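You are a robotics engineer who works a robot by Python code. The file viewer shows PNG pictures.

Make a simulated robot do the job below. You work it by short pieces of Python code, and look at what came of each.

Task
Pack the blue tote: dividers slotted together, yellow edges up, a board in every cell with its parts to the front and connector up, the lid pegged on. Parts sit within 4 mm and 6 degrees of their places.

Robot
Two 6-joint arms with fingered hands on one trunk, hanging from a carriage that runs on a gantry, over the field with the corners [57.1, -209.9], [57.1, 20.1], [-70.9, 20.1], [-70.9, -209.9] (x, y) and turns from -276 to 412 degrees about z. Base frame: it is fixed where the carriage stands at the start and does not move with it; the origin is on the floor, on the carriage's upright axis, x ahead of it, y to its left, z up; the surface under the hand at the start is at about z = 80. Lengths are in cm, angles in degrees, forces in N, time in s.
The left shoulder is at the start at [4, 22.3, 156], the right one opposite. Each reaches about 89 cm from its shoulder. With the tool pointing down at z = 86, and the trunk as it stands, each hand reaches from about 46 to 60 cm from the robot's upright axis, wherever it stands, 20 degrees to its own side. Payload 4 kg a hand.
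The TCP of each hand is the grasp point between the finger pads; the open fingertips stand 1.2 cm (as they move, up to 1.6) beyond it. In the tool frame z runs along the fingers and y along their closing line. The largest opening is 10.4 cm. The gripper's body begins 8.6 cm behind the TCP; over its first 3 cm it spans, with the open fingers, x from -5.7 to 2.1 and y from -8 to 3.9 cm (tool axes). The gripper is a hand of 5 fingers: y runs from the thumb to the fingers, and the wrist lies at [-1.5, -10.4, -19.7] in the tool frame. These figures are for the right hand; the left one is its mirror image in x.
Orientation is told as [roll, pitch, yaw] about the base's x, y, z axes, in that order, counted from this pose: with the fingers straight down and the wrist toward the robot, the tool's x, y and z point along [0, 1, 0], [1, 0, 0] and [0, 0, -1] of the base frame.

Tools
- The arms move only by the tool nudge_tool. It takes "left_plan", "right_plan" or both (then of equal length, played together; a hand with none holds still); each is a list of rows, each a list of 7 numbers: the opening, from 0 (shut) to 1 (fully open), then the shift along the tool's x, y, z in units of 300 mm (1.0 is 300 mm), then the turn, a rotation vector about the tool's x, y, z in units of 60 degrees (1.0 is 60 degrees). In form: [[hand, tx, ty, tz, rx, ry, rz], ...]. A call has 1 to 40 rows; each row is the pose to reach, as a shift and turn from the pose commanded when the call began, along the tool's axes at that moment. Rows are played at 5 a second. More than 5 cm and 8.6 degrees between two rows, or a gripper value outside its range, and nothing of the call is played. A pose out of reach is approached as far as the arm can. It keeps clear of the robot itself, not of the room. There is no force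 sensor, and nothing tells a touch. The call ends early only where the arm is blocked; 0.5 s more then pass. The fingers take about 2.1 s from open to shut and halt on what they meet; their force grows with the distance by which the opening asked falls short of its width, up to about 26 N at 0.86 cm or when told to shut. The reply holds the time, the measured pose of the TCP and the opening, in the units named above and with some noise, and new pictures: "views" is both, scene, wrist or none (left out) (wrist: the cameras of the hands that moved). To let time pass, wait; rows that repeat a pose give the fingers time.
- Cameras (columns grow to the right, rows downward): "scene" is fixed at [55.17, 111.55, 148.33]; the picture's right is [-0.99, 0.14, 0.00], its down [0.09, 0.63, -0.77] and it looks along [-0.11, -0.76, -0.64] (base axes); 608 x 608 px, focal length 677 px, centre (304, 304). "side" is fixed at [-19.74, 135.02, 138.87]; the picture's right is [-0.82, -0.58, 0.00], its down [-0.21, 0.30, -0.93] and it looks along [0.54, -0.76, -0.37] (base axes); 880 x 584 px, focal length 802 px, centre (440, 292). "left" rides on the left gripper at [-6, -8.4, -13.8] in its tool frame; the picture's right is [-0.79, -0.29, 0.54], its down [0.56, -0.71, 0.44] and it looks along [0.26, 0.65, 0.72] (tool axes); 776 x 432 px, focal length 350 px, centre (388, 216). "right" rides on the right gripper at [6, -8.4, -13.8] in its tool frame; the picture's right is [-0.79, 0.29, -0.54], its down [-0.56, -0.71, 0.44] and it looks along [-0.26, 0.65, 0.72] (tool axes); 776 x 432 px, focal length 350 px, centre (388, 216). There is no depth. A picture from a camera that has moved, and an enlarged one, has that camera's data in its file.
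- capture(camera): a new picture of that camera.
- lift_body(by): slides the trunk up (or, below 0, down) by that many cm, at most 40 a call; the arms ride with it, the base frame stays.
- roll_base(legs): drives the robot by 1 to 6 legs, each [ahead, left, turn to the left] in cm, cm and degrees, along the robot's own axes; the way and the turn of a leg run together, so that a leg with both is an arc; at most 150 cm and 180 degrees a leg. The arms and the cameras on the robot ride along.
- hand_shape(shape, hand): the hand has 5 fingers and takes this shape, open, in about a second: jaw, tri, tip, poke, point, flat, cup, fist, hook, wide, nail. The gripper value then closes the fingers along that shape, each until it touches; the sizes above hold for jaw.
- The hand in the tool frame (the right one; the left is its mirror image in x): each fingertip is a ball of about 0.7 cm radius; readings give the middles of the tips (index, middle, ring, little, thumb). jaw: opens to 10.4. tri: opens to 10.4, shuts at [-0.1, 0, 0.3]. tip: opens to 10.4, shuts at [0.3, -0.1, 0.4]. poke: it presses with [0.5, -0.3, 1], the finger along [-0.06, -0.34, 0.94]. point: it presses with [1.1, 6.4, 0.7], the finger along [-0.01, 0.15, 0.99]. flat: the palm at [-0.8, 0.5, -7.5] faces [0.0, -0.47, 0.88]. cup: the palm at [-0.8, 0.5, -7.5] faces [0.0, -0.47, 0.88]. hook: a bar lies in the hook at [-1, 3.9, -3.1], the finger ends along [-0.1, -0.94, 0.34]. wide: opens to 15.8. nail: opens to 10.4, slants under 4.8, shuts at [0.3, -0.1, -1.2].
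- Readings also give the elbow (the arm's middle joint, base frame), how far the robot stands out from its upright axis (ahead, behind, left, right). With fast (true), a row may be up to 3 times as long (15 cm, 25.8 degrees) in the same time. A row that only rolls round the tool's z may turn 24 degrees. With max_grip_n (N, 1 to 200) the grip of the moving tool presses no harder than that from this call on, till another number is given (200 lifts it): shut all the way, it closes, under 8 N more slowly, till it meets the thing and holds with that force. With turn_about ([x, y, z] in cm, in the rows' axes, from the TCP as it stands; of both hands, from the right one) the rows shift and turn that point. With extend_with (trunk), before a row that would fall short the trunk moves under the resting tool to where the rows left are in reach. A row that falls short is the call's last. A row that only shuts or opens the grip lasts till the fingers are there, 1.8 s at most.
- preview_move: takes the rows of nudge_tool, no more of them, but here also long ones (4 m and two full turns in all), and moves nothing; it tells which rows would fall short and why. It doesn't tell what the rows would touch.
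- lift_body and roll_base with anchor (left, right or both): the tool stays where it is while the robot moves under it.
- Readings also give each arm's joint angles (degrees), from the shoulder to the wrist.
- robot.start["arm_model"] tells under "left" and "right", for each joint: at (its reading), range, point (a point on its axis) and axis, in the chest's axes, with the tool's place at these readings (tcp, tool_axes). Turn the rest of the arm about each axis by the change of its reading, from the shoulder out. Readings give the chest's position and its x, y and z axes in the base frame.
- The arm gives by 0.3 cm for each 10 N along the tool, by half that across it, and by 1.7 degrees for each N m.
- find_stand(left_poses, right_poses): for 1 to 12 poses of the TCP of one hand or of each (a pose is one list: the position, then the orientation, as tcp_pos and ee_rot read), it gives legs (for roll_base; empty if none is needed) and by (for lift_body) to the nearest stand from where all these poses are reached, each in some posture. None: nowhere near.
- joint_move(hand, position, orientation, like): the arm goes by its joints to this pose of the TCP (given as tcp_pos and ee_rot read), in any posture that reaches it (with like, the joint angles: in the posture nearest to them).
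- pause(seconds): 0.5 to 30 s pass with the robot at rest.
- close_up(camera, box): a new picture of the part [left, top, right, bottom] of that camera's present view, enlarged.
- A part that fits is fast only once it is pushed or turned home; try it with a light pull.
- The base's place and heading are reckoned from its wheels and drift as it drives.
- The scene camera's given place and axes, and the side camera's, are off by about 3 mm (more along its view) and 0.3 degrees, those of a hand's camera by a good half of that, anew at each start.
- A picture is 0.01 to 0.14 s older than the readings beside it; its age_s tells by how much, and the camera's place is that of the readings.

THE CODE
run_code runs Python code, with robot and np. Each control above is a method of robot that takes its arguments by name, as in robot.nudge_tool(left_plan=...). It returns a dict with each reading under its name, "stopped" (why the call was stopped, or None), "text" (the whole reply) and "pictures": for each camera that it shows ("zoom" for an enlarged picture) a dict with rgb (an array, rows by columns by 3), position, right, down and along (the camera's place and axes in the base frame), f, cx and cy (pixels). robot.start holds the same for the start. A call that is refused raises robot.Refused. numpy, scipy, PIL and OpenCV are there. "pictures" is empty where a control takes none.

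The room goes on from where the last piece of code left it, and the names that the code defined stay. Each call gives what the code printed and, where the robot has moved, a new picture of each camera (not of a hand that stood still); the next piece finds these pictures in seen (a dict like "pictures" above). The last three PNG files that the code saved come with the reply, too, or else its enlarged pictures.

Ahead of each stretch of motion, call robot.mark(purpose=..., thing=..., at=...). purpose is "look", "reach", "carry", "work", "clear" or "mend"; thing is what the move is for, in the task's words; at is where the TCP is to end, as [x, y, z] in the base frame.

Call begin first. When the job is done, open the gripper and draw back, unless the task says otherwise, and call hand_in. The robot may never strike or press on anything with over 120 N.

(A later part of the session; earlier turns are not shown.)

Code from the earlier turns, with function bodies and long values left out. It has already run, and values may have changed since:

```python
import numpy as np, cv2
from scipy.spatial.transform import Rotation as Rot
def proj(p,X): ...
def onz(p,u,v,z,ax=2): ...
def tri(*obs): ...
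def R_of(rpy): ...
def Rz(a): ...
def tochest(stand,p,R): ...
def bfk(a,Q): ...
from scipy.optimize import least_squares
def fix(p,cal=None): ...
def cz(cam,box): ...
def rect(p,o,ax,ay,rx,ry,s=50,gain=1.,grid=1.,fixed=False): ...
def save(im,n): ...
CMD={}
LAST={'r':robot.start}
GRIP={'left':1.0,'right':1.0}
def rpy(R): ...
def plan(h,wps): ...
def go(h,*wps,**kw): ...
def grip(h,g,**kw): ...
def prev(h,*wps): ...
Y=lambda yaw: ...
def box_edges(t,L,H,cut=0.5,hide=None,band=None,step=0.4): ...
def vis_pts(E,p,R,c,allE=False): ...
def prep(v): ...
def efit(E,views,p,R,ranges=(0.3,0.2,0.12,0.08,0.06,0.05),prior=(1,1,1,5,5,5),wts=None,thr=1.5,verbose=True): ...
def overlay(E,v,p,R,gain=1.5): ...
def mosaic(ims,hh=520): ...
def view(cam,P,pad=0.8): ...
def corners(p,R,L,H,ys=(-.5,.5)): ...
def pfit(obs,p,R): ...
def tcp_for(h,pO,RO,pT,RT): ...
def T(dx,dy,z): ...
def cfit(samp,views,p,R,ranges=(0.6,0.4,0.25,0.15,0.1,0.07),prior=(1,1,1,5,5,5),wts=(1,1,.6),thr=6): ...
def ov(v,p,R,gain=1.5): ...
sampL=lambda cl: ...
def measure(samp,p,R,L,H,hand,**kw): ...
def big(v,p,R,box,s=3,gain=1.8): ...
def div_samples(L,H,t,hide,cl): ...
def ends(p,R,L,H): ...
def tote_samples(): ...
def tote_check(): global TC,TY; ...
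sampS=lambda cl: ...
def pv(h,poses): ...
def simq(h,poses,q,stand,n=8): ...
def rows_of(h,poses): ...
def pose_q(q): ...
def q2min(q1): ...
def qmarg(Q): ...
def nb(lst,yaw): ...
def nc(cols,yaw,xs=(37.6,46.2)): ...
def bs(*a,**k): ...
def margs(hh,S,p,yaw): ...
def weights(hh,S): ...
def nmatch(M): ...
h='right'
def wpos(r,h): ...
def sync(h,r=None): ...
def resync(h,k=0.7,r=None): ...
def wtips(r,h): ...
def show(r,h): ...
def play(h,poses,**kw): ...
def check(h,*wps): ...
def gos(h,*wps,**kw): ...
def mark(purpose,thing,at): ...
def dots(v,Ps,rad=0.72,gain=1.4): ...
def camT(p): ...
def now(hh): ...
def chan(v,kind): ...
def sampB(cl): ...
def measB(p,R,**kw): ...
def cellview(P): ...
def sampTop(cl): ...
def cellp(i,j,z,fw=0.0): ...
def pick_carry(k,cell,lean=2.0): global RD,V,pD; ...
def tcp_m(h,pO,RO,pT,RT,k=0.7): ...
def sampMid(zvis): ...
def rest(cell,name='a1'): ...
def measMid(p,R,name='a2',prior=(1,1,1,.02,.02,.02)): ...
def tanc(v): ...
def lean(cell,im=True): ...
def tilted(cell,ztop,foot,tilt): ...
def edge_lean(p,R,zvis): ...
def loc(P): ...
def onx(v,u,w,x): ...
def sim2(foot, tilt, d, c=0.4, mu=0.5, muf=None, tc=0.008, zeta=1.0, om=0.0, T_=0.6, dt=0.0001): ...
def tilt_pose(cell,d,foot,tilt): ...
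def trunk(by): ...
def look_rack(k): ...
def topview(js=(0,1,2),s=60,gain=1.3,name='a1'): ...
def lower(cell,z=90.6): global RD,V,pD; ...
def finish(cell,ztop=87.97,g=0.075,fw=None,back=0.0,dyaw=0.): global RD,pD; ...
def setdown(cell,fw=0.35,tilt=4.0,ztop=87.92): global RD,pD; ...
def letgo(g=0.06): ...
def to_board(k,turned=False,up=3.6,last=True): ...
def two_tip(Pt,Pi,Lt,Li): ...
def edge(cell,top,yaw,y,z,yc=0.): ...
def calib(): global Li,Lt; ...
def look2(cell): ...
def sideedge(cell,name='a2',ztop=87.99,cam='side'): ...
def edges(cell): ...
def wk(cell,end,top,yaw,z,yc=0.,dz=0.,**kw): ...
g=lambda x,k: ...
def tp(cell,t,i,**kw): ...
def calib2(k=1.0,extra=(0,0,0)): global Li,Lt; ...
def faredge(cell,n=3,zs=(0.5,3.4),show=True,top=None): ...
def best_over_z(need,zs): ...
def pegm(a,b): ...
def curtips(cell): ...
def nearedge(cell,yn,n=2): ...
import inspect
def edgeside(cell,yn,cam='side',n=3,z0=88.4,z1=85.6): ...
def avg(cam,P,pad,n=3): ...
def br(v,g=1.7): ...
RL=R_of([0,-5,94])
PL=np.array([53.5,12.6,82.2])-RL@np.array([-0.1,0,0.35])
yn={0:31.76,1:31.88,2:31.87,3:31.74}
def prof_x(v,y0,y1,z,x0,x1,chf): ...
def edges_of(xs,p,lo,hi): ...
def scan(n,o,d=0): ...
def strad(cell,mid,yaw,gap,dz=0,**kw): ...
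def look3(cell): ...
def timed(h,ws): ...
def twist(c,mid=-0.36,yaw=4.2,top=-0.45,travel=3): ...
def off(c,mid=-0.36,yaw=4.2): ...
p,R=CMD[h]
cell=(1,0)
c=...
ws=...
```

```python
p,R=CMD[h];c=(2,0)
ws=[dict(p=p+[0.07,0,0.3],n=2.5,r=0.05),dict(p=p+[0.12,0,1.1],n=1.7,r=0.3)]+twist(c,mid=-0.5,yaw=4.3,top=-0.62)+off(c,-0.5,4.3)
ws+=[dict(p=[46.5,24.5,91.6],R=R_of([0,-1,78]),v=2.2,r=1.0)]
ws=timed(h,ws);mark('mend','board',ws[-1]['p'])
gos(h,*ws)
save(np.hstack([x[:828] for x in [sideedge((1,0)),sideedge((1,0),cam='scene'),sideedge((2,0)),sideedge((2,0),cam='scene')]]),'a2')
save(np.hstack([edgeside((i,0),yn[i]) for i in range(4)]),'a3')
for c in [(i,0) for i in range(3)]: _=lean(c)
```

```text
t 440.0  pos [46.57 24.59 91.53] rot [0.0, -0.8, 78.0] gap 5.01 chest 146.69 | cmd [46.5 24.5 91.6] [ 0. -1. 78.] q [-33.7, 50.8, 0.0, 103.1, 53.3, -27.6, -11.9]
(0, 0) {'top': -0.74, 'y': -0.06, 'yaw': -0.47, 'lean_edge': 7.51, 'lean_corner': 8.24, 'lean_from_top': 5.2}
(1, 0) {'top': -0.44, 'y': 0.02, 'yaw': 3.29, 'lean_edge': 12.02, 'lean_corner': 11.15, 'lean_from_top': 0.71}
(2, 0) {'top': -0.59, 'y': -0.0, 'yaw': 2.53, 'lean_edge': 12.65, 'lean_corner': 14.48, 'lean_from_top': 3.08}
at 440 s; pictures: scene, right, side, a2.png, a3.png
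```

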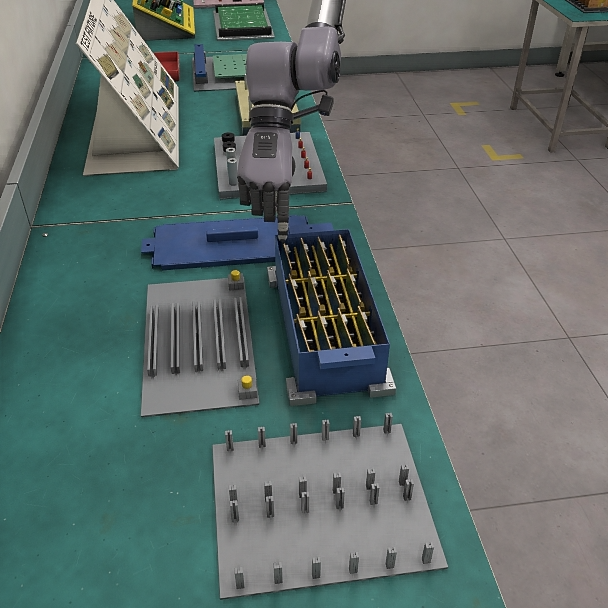

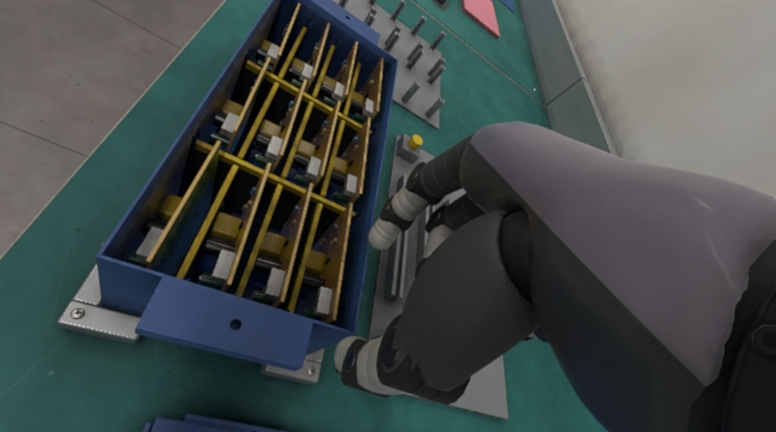

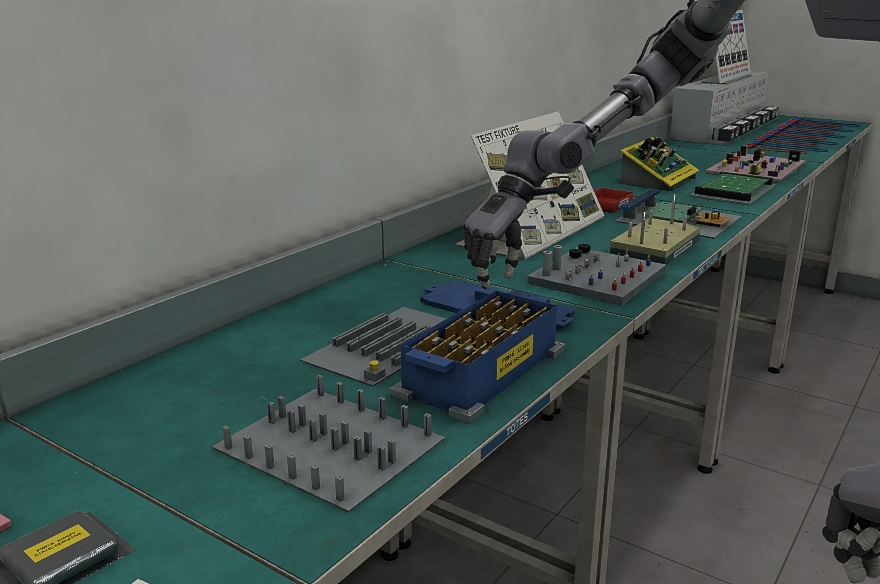

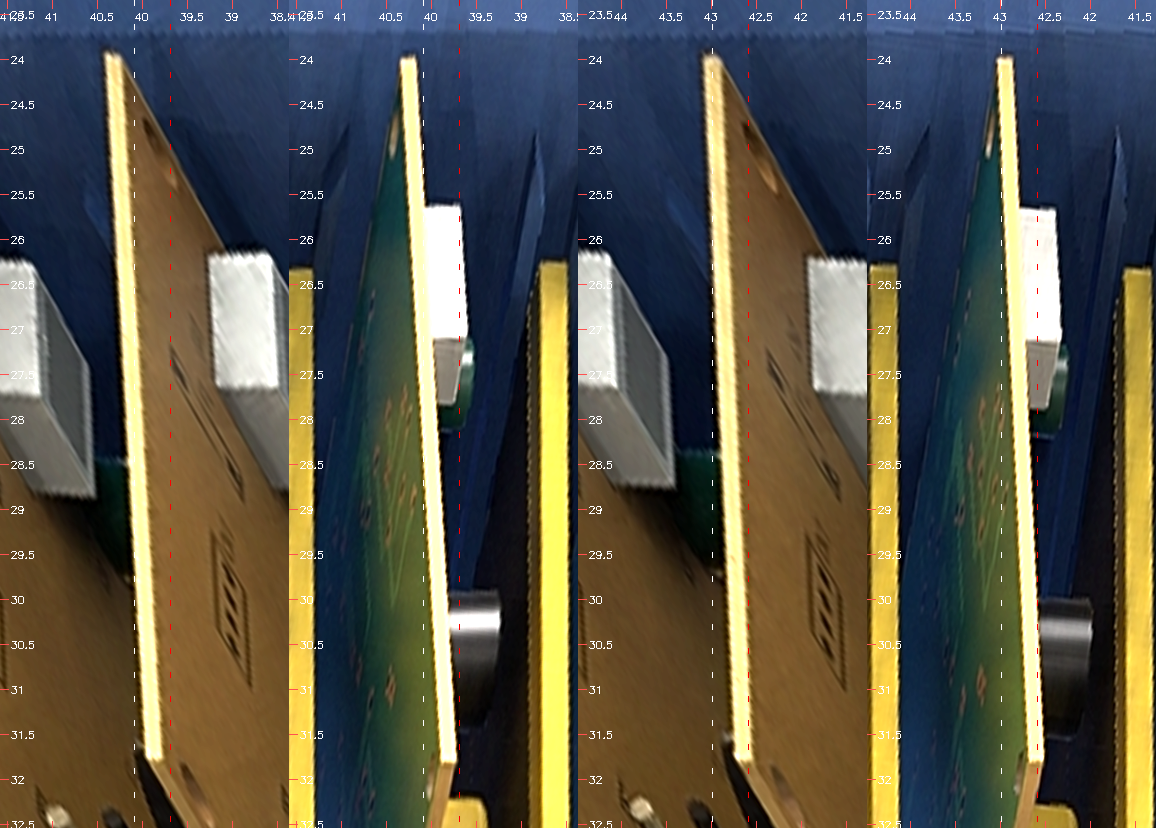

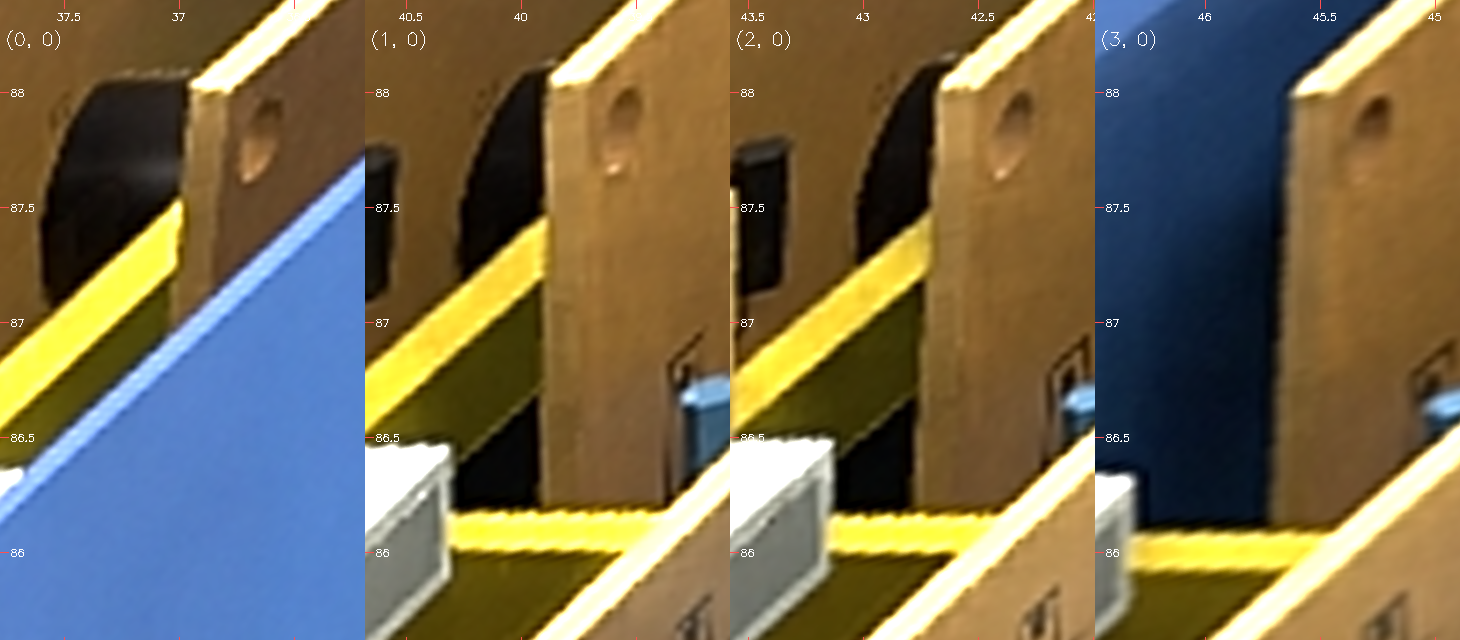

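```python
mark('reach','lid',PL)
gos(h,dict(p=PL+[-0.5,1.2,6.5],R=RL,g=0.8,v=3.5,r=2),dict(p=PL+[0,0,4.0],g=1.0,v=2.5))
r=robot.hand_shape(shape='tri',hand='right');GRIP[h]=1.0
gos(h,dict(p=PL+[0,0,1.2],g=0.42,v=1.0,r=0.6),dict(p=PL+[0,0,0.05],g=0.3,v=0.7))
r=LAST['r'];W=wtips(r,h)[[0,1,4]];print(W,r['right_fingertips'])
V=[view(c,[[53.5,12.6,82.5]],4.6) for c in('scene','side')];save(mosaic([dots(v,W) for v in V],584),'a1')
```

```text
t 441.8  pos [53.54 12.72 86.43] rot [0.1, -5.2, 94.0] gap 9.66 chest 146.69 | cmd [53.4  12.56 86.55] [ 0. -5. 94.] q [-21.8, 56.3, 0.0, 61.7, 124.4, -47.0, -97.6]
t 446.5  pos [53.49 12.62 82.46] rot [0.0, -5.0, 94.0] gap 3.13 chest 146.69 | cmd [53.4  12.56 82.6 ] [ 0. -5. 94.] q [-10.8, 49.3, 0.0, 47.5, 117.5, -53.5, -103.8]
[[52.66 14.74 82.24]
 [54.34 14.98 82.28]
 [53.58 10.53 82.05]] [[0.68, 2.15, 0.41], [-1.01, 2.27, 0.38], [-2.6, -0.67, -5.68], [-4.23, -0.97, -6.36], [0.06, -2.12, 0.23]]
at 446 s; pictures: scene, right, side, a1.png
```

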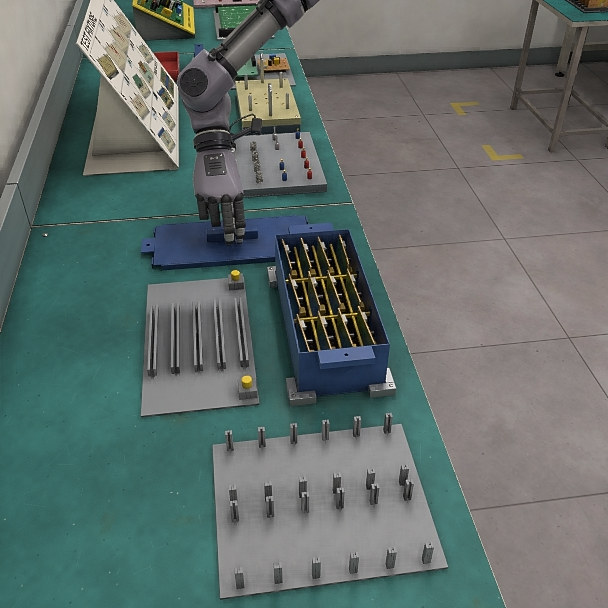

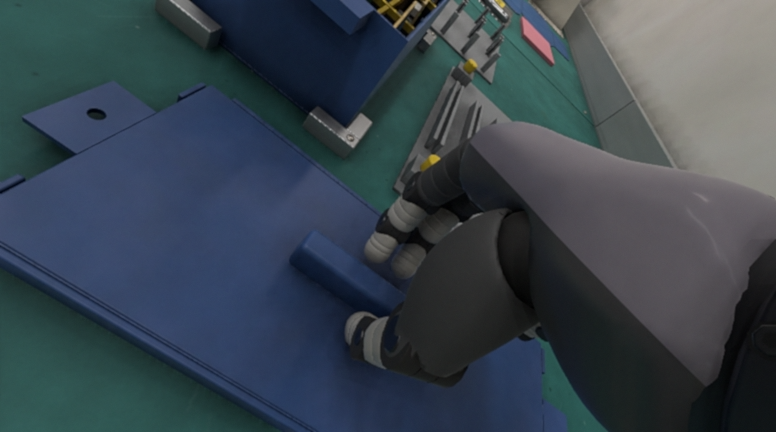

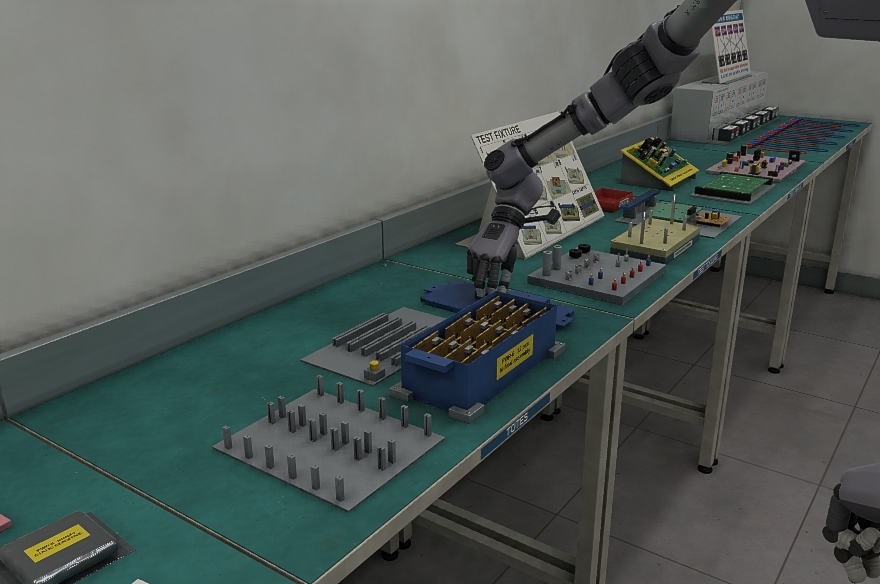

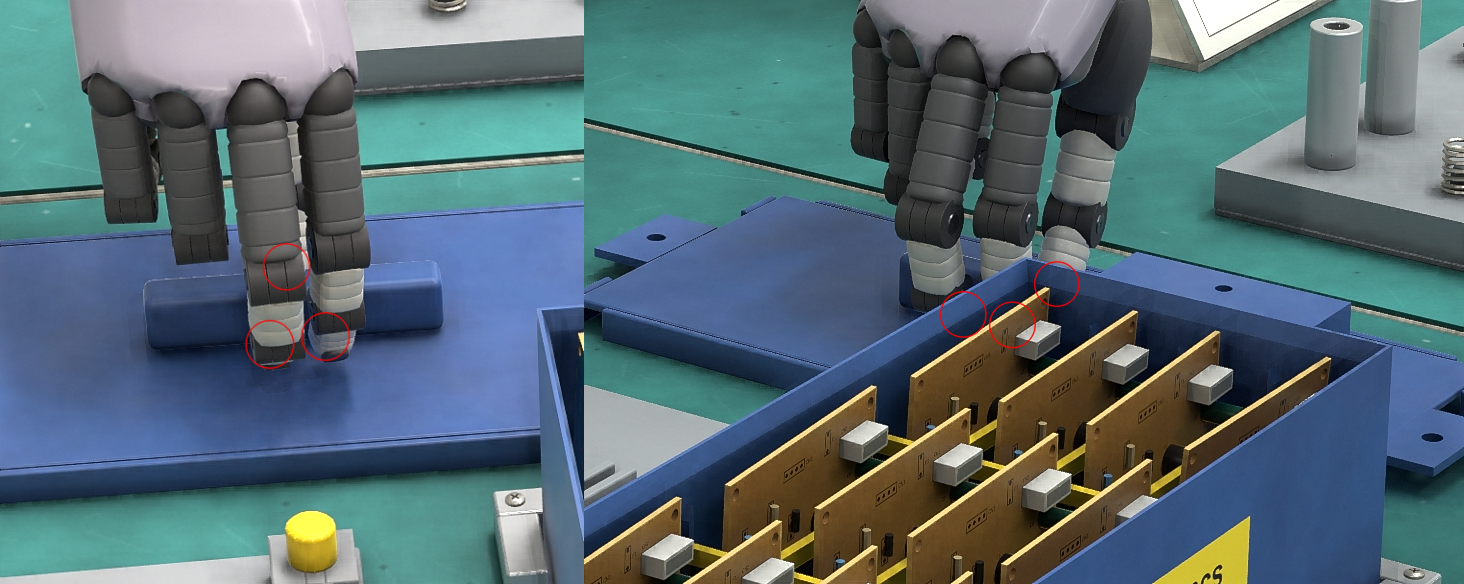

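```python
r=grip(h,0.0,max_grip_n=12);print(r['right_fingertips']);W=wtips(r,h)[[0,1,4]];print(W)
v=avg('scene',[[69,7,80],[38,18,80],[69,18,83]],1.0,2)
save(rect(v,[0,0,81.1],[1,0,0],[0,1,0],(70.5,40),(5,20.5),s=45,gain=1.7,grid=1),'a1')
```

```text
t 448.0  pos [53.5  12.62 82.47] rot [0.0, -5.0, 94.0] gap 0.97 chest 146.69 | cmd [53.4  12.56 82.6 ] [ 0. -5. 94.] q [-10.8, 49.3, 0.0, 47.6, 117.5, -53.4, -103.7]
[[0.61, 0.97, 0.36], [-0.96, 0.93, 0.44], [-2.66, -0.73, -5.72], [-4.23, -0.97, -6.36], [-0.07, -1.53, 0.3]]
[[52.82 13.57 82.2 ]
 [54.39 13.65 82.11]
 [53.67 11.13 82.04]]
at 448 s; pictures: scene, right, side, a1.png
```

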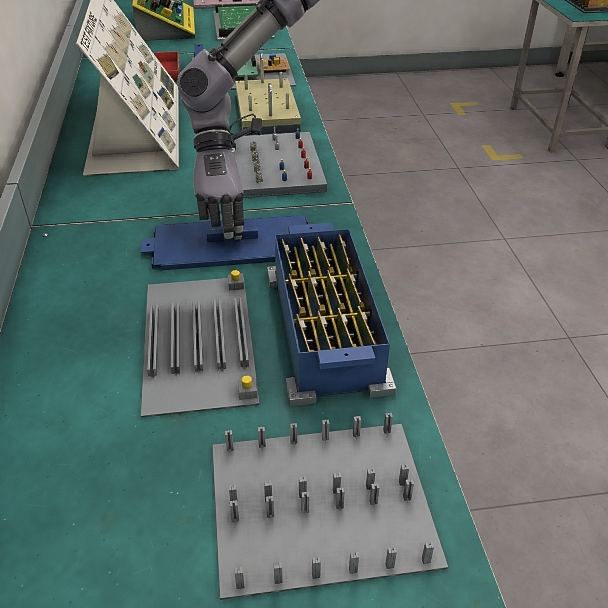

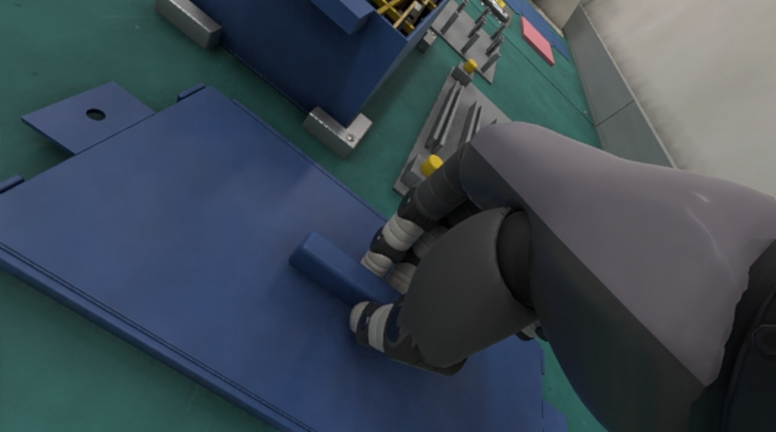

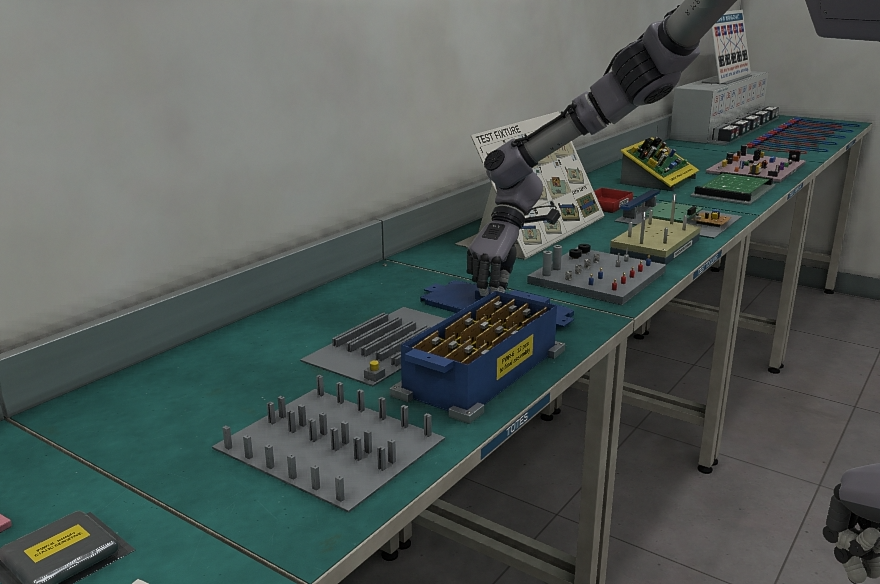

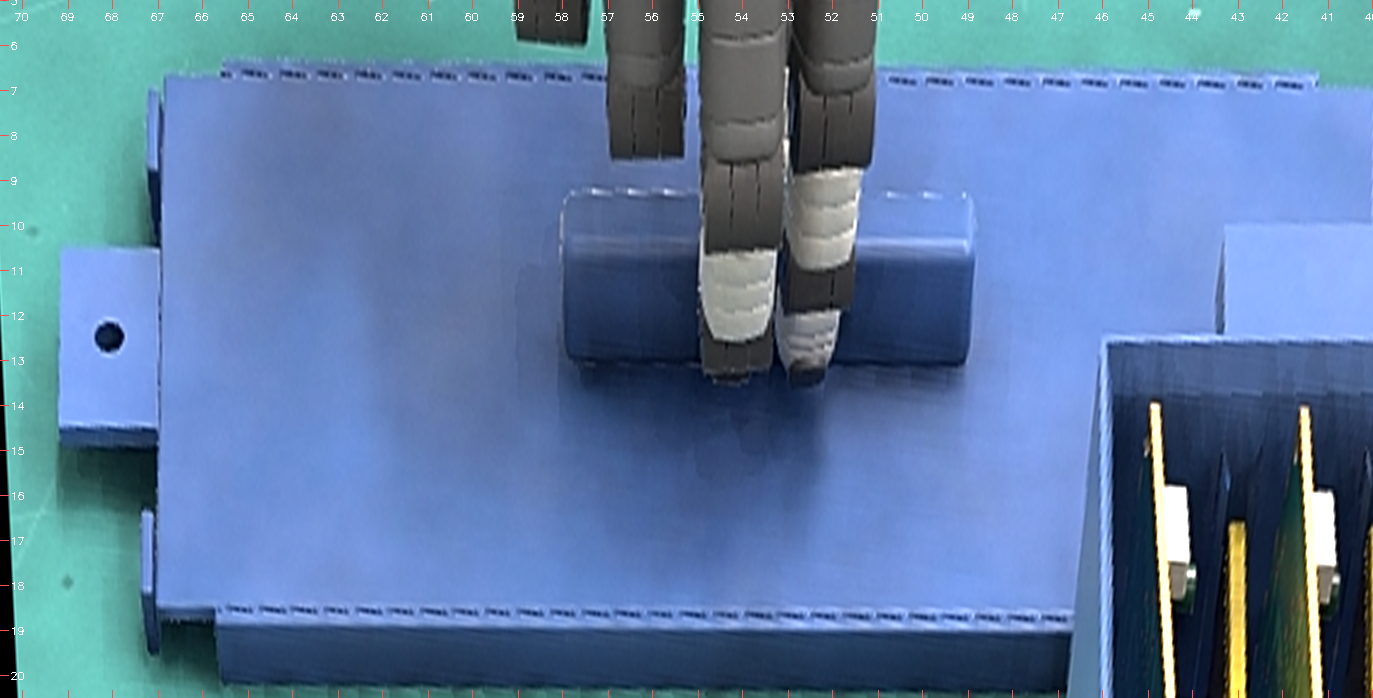

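```python
pO=np.array([53.5,12.615,81.1]);RO=Rz(-0.5)
p,R=CMD[h];LID_IN=(R.T@(pO-p),R.T@RO)
mark('carry','lid',T(0,0,90.3))
gos(h,dict(p=p+[0,0,1.2],v=0.6,r=0.5),dict(p=p+[-0.3,0,10.5],v=2.2))
def lidpose():
    p,R=CMD[h];return p+R@LID_IN[0],R@LID_IN[1]
pl,Rl=lidpose();print(pl)
LP=np.array([[14.59,0,0],[-14.59,0,0],[13.46,5.92,0],[13.46,-5.92,0],[-13.46,5.92,0],[-13.46,-5.92,0],[15.68,2,0],[15.68,-2,0],[-15.68,2,0],[-15.68,-2,0]])
W=pl+LP@Rl.T
V=[view(c,W,1.5) for c in('scene','side')]
def marks(v,W):
    im=np.clip(v['rgb']*1.4,0,255).astype(np.uint8).copy()
    for u in np.atleast_2d(proj(fix(v),W)): cv2.circle(im,(int(u[0]*16-8),int(u[1]*16-8)),32,(255,0,0),1,cv2.LINE_AA,4)
    return im
save(mosaic([marks(v,W) for v in V],600),'a1')
```

```text
t 450.1  pos [53.11 12.65 93.06] rot [-0.1, -5.0, 93.9] gap 0.85 chest 146.69 | cmd [53.1  12.56 93.1 ] [ 0. -5. 94.] q [-40.4, 73.2, 0.0, 75.6, 149.6, -36.3, -102.1]
[53.2  12.62 91.6 ]
at 450 s; pictures: scene, right, side, a1.png
```

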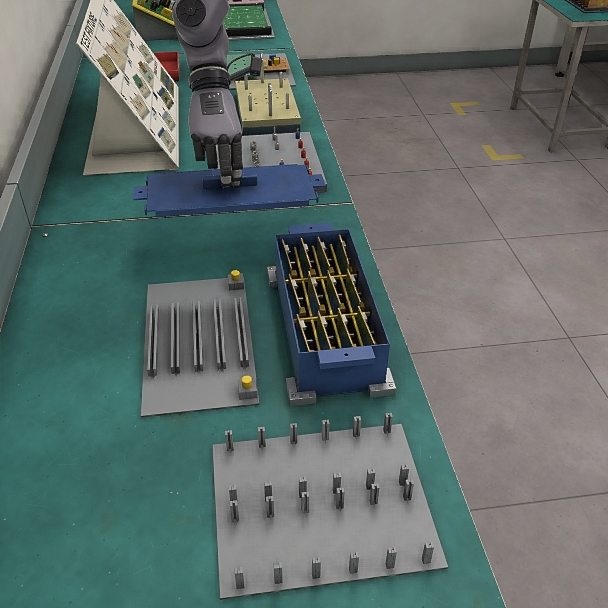

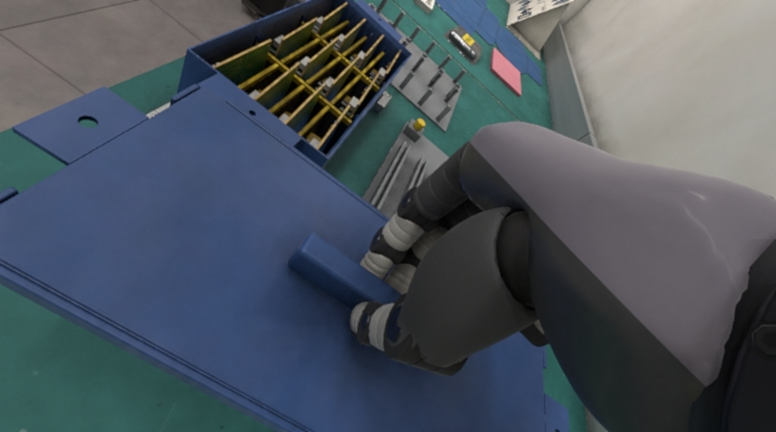

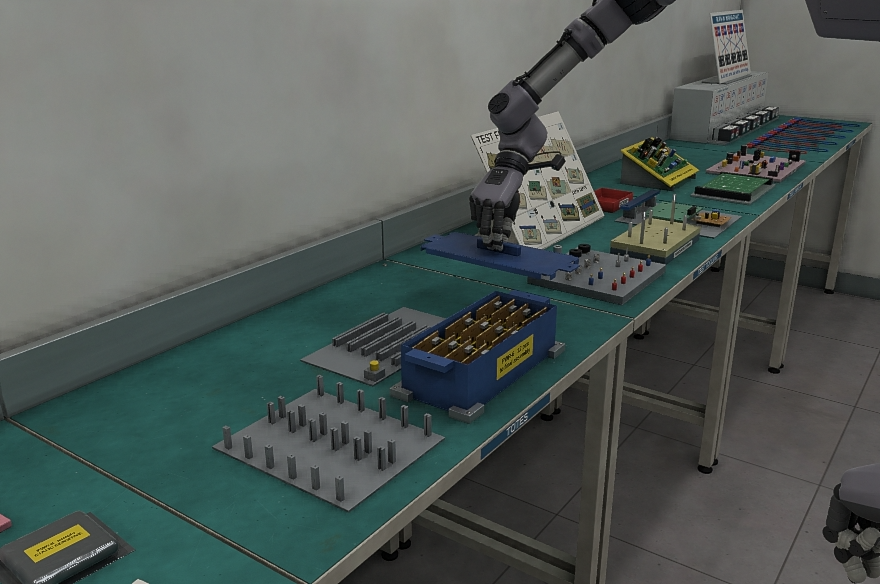

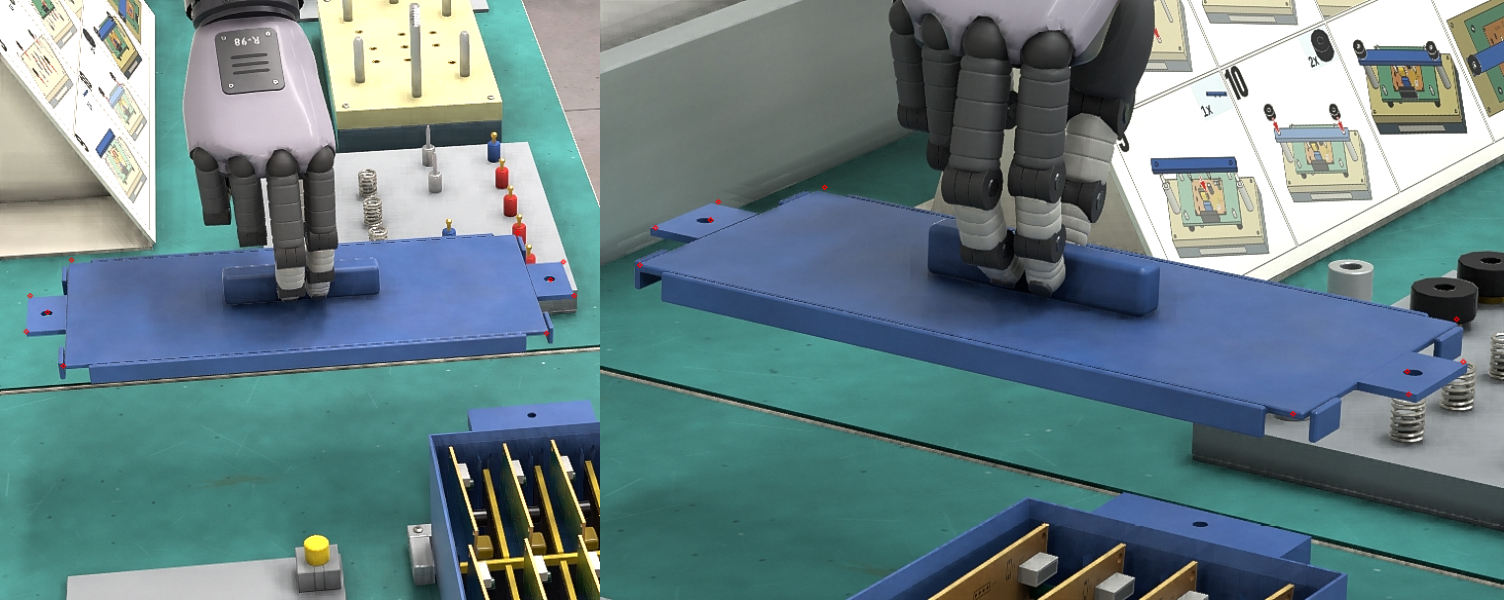

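```python
def lidfit(obs,p,R,verbose=True):
    def res(x):
        RR=Rot.from_rotvec(np.radians(x[3:])).as_matrix()@R;pp=p+x[:3]
        return np.concatenate([(proj(f,pp+RR@np.array(L,float))-[u,v])*np.linalg.norm(pp-f['position'])/f['f']*w for f,L,u,v,w in obs])
    s=least_squares(res,np.zeros(6),loss='soft_l1',f_scale=0.03);x=s.x
    p=p+x[:3];R=Rot.from_rotvec(np.radians(x[3:])).as_matrix()@R
    if verbose: print('lid',p.round(3),Rot.from_matrix(R).as_euler('xyz',degrees=True).round(2),'res',np.hypot(*s.fun.reshape(-1,2).T).round(2))
    return p,R
f1,f2=fix(V[0]),fix(V[1]);k1=608/600;k2=584/600
obs=[(f1,LP[i],u*k1,v*k1,1) for i,u,v in((0,47.5,313.5),(1,549,279.5),(3,69,265),(2,64.5,366),(5,516,237),(4,546,332))]+[(f2,LP[i],(u-600)*k2,v*k2,1) for i,u,v in((0,703.5,220.5),(1,1414,373),(2,641,265),(4,1304,414),(5,1463,327))]
pl,Rl=lidfit(obs,pl,Rl)
def holec(v,P,rad=0.55):
    f=fix(v);uv=proj(f,P);sc=f['f']/np.linalg.norm(P-f['position']);g=v['rgb'][...,2].astype(np.float32)
    for it in range(3):
        Y,X_=np.mgrid[:g.shape[0],:g.shape[1]];d=np.hypot(X_+.5-uv[0],(Y+.5-uv[1])*1.3);m=d<rad*sc*(1.3 if it==0 else 1)
        bg=np.percentile(g[m],75);lo=np.percentile(g[m],8);w=np.clip((bg-g)/(bg-lo)*2.5-0.6,0,1)*m
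        uv=np.array([(w*(X_+.5)).sum(),(w*(Y+.5)).sum()])/w.sum()
    return f,uv[0],uv[1]
TH={}
for sg in(-1,1):
    P=T(0,sg*14.58,88.52);ob=[holec(avg(c,[P],1.0,3),P) for c in('scene','side')];TH[sg]=(tri(*ob)[0],ob);print(sg,tri(*ob),[onz(*o,88.52).round(3) for o in ob])
```

```text
lid [53.22 12.43 91.42] [ 1.48 -0.49  0.84] res [0.05 0.03 0.04 0.06 0.15 0.11 0.17 0.1  0.03 0.02 0.17]
-1 (array([41.12, 22.2 , 88.64]), [0.1, 0.1]) [array([41.14, 22.2 , 88.52]), array([41.34, 21.69, 88.52])]
1 (array([41.07, 51.36, 88.53]), [0.01, 0.01]) [array([41.06, 51.34, 88.52]), array([41.08, 51.36, 88.52])]
at 450 s; pictures: 1299_zoom.png, 1300_zoom.png, 1301_zoom.png
```

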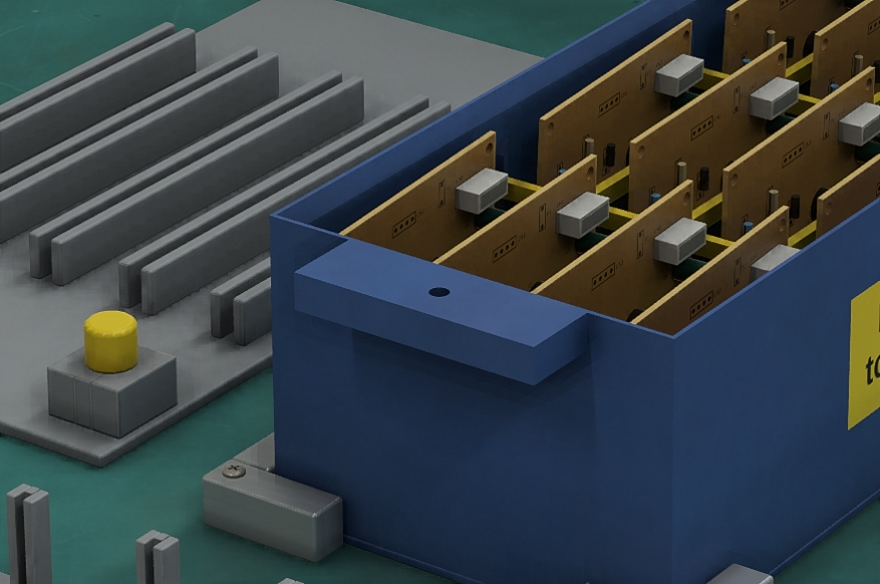

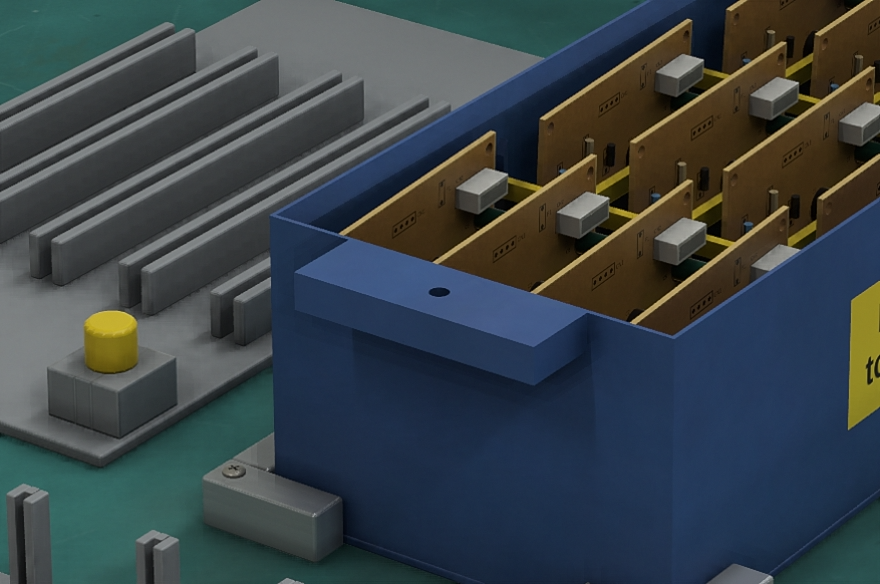

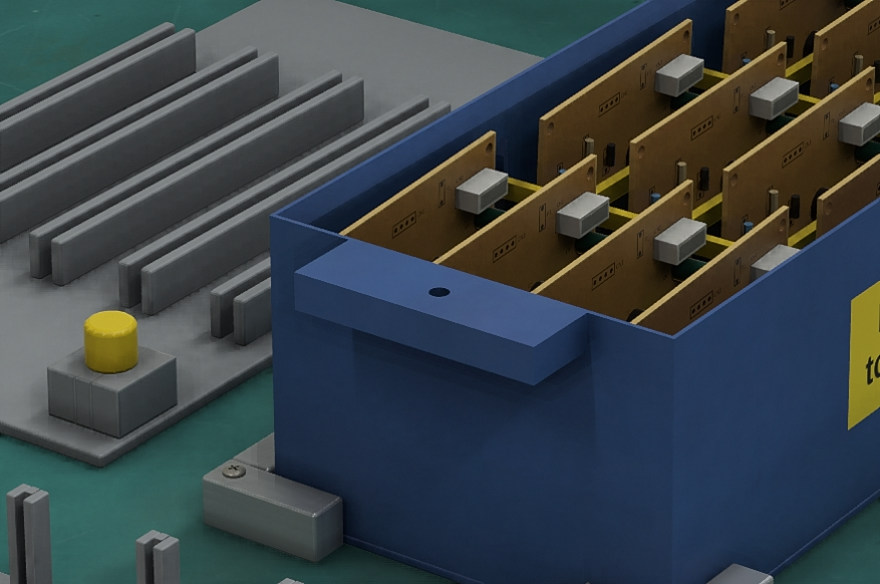

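```python
PT=np.array([41.105,36.775,88.82]);RTL=Rz(-90+0.14)
w=tcp_for(h,pl,Rl,PT+[0,0,1.5],RTL);print(w['p'],rpy(w['R']))
p,R=CMD[h]
Rm=R@Rot.from_rotvec(0.5*Rot.from_matrix(R.T@w['R']).as_rotvec()).as_matrix()
ws=[dict(p=[47.5,25.0,93.8],R=Rm,v=2.2,r=4),dict(p=w['p']+[0,0,1.6],R=w['R'],v=2.2,r=1.0),dict(w,v=0.8)]
mark('carry','lid',w['p']);gos(h,*ws)
LID_IN=(R.T@(pl-p),R.T@Rl);pl,Rl=lidpose();W=pl+LP@Rl.T
V=[view(c,W,1.5) for c in('scene','side')];save(mosaic([marks(v,W) for v in V],600),'a1')
```

```text
[41.28 36.87 91.99] [ 0.58 -3.55  3.25]
Traceback (most recent call last):
  File "code202", line 6, in <module>
    mark('carry','lid',w['p']);gos(h,*ws)
                               ~~~^^^^^^^
  File "code64", line 26, in gos
    def gos(h,*wps,**kw): check(h,*wps);return go(h,*wps,**kw)
                          ~~~~~^^^^^^^^
  File "code64", line 25, in check
    if 'every row' not in t: raise RuntimeError(t)
                             ^^^^^^^^^^^^^^^^^^^^^
RuntimeError: right hand would fall short: row 4, 5, 6, 7, 8, 9, 10, 11, 12, 13, 14, 15, 16 (row 4: the arm can't take that pose from this posture; short by 1.4 cm and 5.0 degrees; another posture of the arm reaches the last pose; with extend_with the robot looks for a place from which the rows are in reach)
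at 450 s; pictures: scene, side
```

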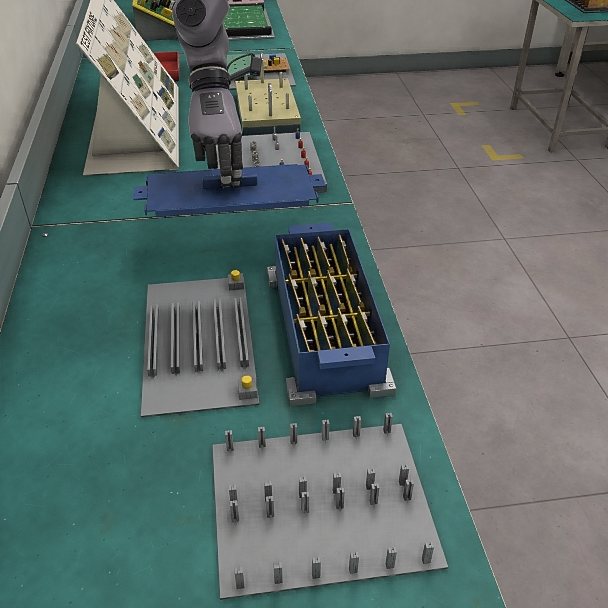

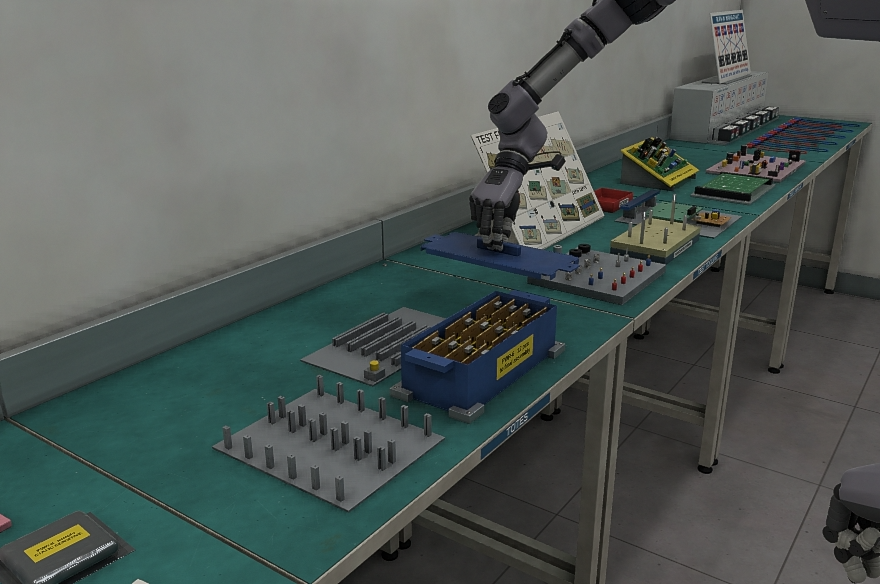

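```python
rv=Rot.from_matrix(R.T@w['R']).as_rotvec();Rf=lambda k:R@Rot.from_rotvec(k*rv).as_matrix()
cands={}
for nm,mids in dict(a=[([50,27,93.3],0.08),([44.5,35,93.5],0.5)],b=[([49,26,93.2],0.15),([44,34,93.4],0.55)],c=[([48,25,93.1],0.22),([43.5,33,93.3],0.6)],d=[([52,28,93.2],0.1),([46,37,93.4],0.5)]).items():
    ws=[dict(p=q,R=Rf(k),v=2.4,r=5) for q,k in mids]+[dict(p=w['p']+[0,0,1.2],R=w['R'],v=2.2,r=0.8),dict(w,v=0.8)]
    try: check(h,*ws);print(nm,'ok',len(plan(h,ws)));cands[nm]=ws
    except RuntimeError as e: print(nm,str(e)[:170])
```

```text
a ok 20
b ok 19
c ok 18
d ok 20
at 450 s; pictures: scene, side
```

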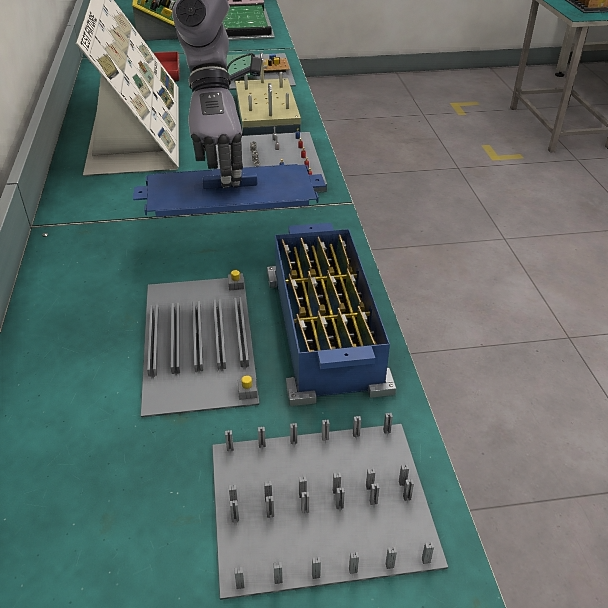

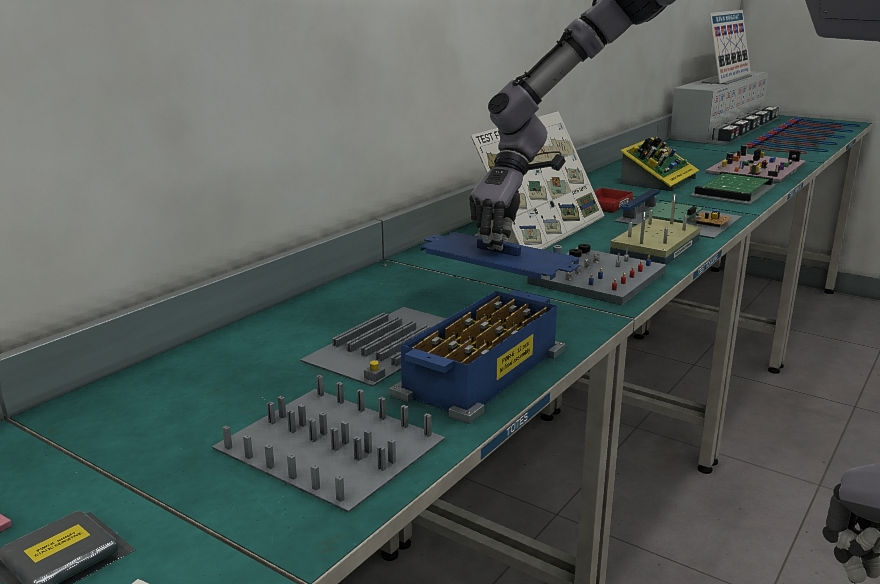

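```python
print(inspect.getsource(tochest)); r=LAST['r'];print([k for k in r if 'joint' in k or 'chest' in k])
q0=np.array([-40.4,73.2,0.0,75.6,149.6,-36.3,-102.1])
for nm in 'abd':
    ps=[(p,R)]+[(a,b) for a,b,g in plan(h,cands[nm])]
    try:
        Q=simq(h,ps,q0,[-10.6,19.75,60.8,146.69],n=2)[1::2];print(nm);print(Q[::2].round(0));print('max step',np.abs(np.diff(np.vstack([np.r_[q0,0],Q]),axis=0)).max(0).round(0))
    except Exception as e: print(nm,repr(e))
```

```text
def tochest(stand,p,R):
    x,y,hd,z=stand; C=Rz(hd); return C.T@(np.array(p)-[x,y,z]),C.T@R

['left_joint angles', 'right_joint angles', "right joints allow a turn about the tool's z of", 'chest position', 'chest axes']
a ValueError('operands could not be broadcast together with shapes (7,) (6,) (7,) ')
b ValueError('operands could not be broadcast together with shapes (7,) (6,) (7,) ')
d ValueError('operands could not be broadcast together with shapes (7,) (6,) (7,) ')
at 450 s; pictures: none, as the robot has not moved
```

```python
q0=np.array([-40.4,73.2,75.6,149.6,-36.3,-102.1])
for nm in 'abd':
    ps=[(p,R)]+[(a,b) for a,b,g in plan(h,cands[nm])]
    Q=simq(h,ps,q0,[-10.6,19.75,60.8,146.69],n=2)[1::2];print(nm);print(Q[::2].round(0));print('max step',np.abs(np.diff(np.vstack([np.r_[q0,0],Q]),axis=0)).max(0).round(0))
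```

```text
a
[[ -40.   73.   77.  148.  -35. -100.    0.]
 [ -37.   71.   86.  132.  -27.  -82.    0.]
 [ -33.   64.   94.  103.  -25.  -56.    0.]
 [ -28.   55.   99.   72.  -27.  -28.    0.]
 [ -25.   43.  103.   40.  -33.   -0.    0.]
 [ -21.   30.  105.   15.  -42.   20.    0.]
 [ -17.   18.  105.   -4.  -50.   34.    0.]
 [ -14.   10.  103.  -19.  -57.   47.    0.]
 [ -11.    3.   99.  -31.  -65.   60.    0.]
 [  -9.    1.   96.  -35.  -67.   66.    0.]]
max step [ 3.  7.  5. 16.  5. 14.  0.]
b
[[ -40.   73.   77.  149.  -34. -100.    0.]
 [ -40.   72.   88.  135.  -23.  -82.    0.]
 [ -37.   64.   98.   92.  -18.  -42.    0.]
 [ -32.   52.  102.   54.  -24.   -9.    0.]
 [ -27.   39.  105.   25.  -34.   15.    0.]
 [ -22.   25.  106.    5.  -45.   30.    0.]
 [ -17.   15.  105.  -12.  -54.   42.    0.]
 [ -13.    7.  102.  -25.  -61.   54.    0.]
 [  -9.    1.   97.  -35.  -68.   65.    0.]
 [  -9.    1.   95.  -35.  -66.   67.    0.]]
max step [ 3.  7.  6. 25.  6. 22.  0.]
d
[[ -40.   73.   77.  147.  -35. -100.    0.]
 [ -35.   70.   85.  129.  -29.  -81.    0.]
 [ -29.   63.   91.  102.  -28.  -56.    0.]
 [ -24.   54.   95.   75.  -30.  -32.    0.]
 [ -20.   42.  100.   44.  -35.   -5.    0.]
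 [ -17.   29.  102.   17.  -43.   17.    0.]
 [ -14.   18.  102.   -3.  -51.   33.    0.]
 [ -12.   10.  101.  -18.  -57.   47.    0.]
 [ -10.    3.   99.  -31.  -65.   60.    0.]
 [  -9.    1.   96.  -35.  -67.   66.    0.]]
max step [ 3.  7.  4. 16.  4. 14.  0.]
at 450 s; pictures: none, as the robot has not moved
```

```python
ws=[dict(p=[50,27,93.4],R=Rf(0.08),v=2.0,r=5),dict(p=[44.5,35,93.6],R=Rf(0.5),v=1.6,r=4),dict(p=w['p']+[0,0,1.2],R=w['R'],v=1.0,r=0.8),dict(w,v=0.7)]
mark('carry','lid',w['p']);gos(h,*ws)
LID_IN=(R.T@(pl-p),R.T@Rl);pl,Rl=lidpose();W=pl+LP@Rl.T
V=[view(c,W,1.5) for c in('scene','side')];save(mosaic([marks(v,W) for v in V],600),'a1')
```

```text
t 455.0  pos [41.17 36.87 91.85] rot [0.8, -3.7, 3.3] gap 0.87 chest 146.69 | cmd [41.28 36.87 91.99] [ 0.6 -3.6  3.3] q [-8.7, 0.6, 0.0, 95.1, -36.0, -66.2, 66.9]
at 455 s; pictures: scene, right, side, a1.png
```

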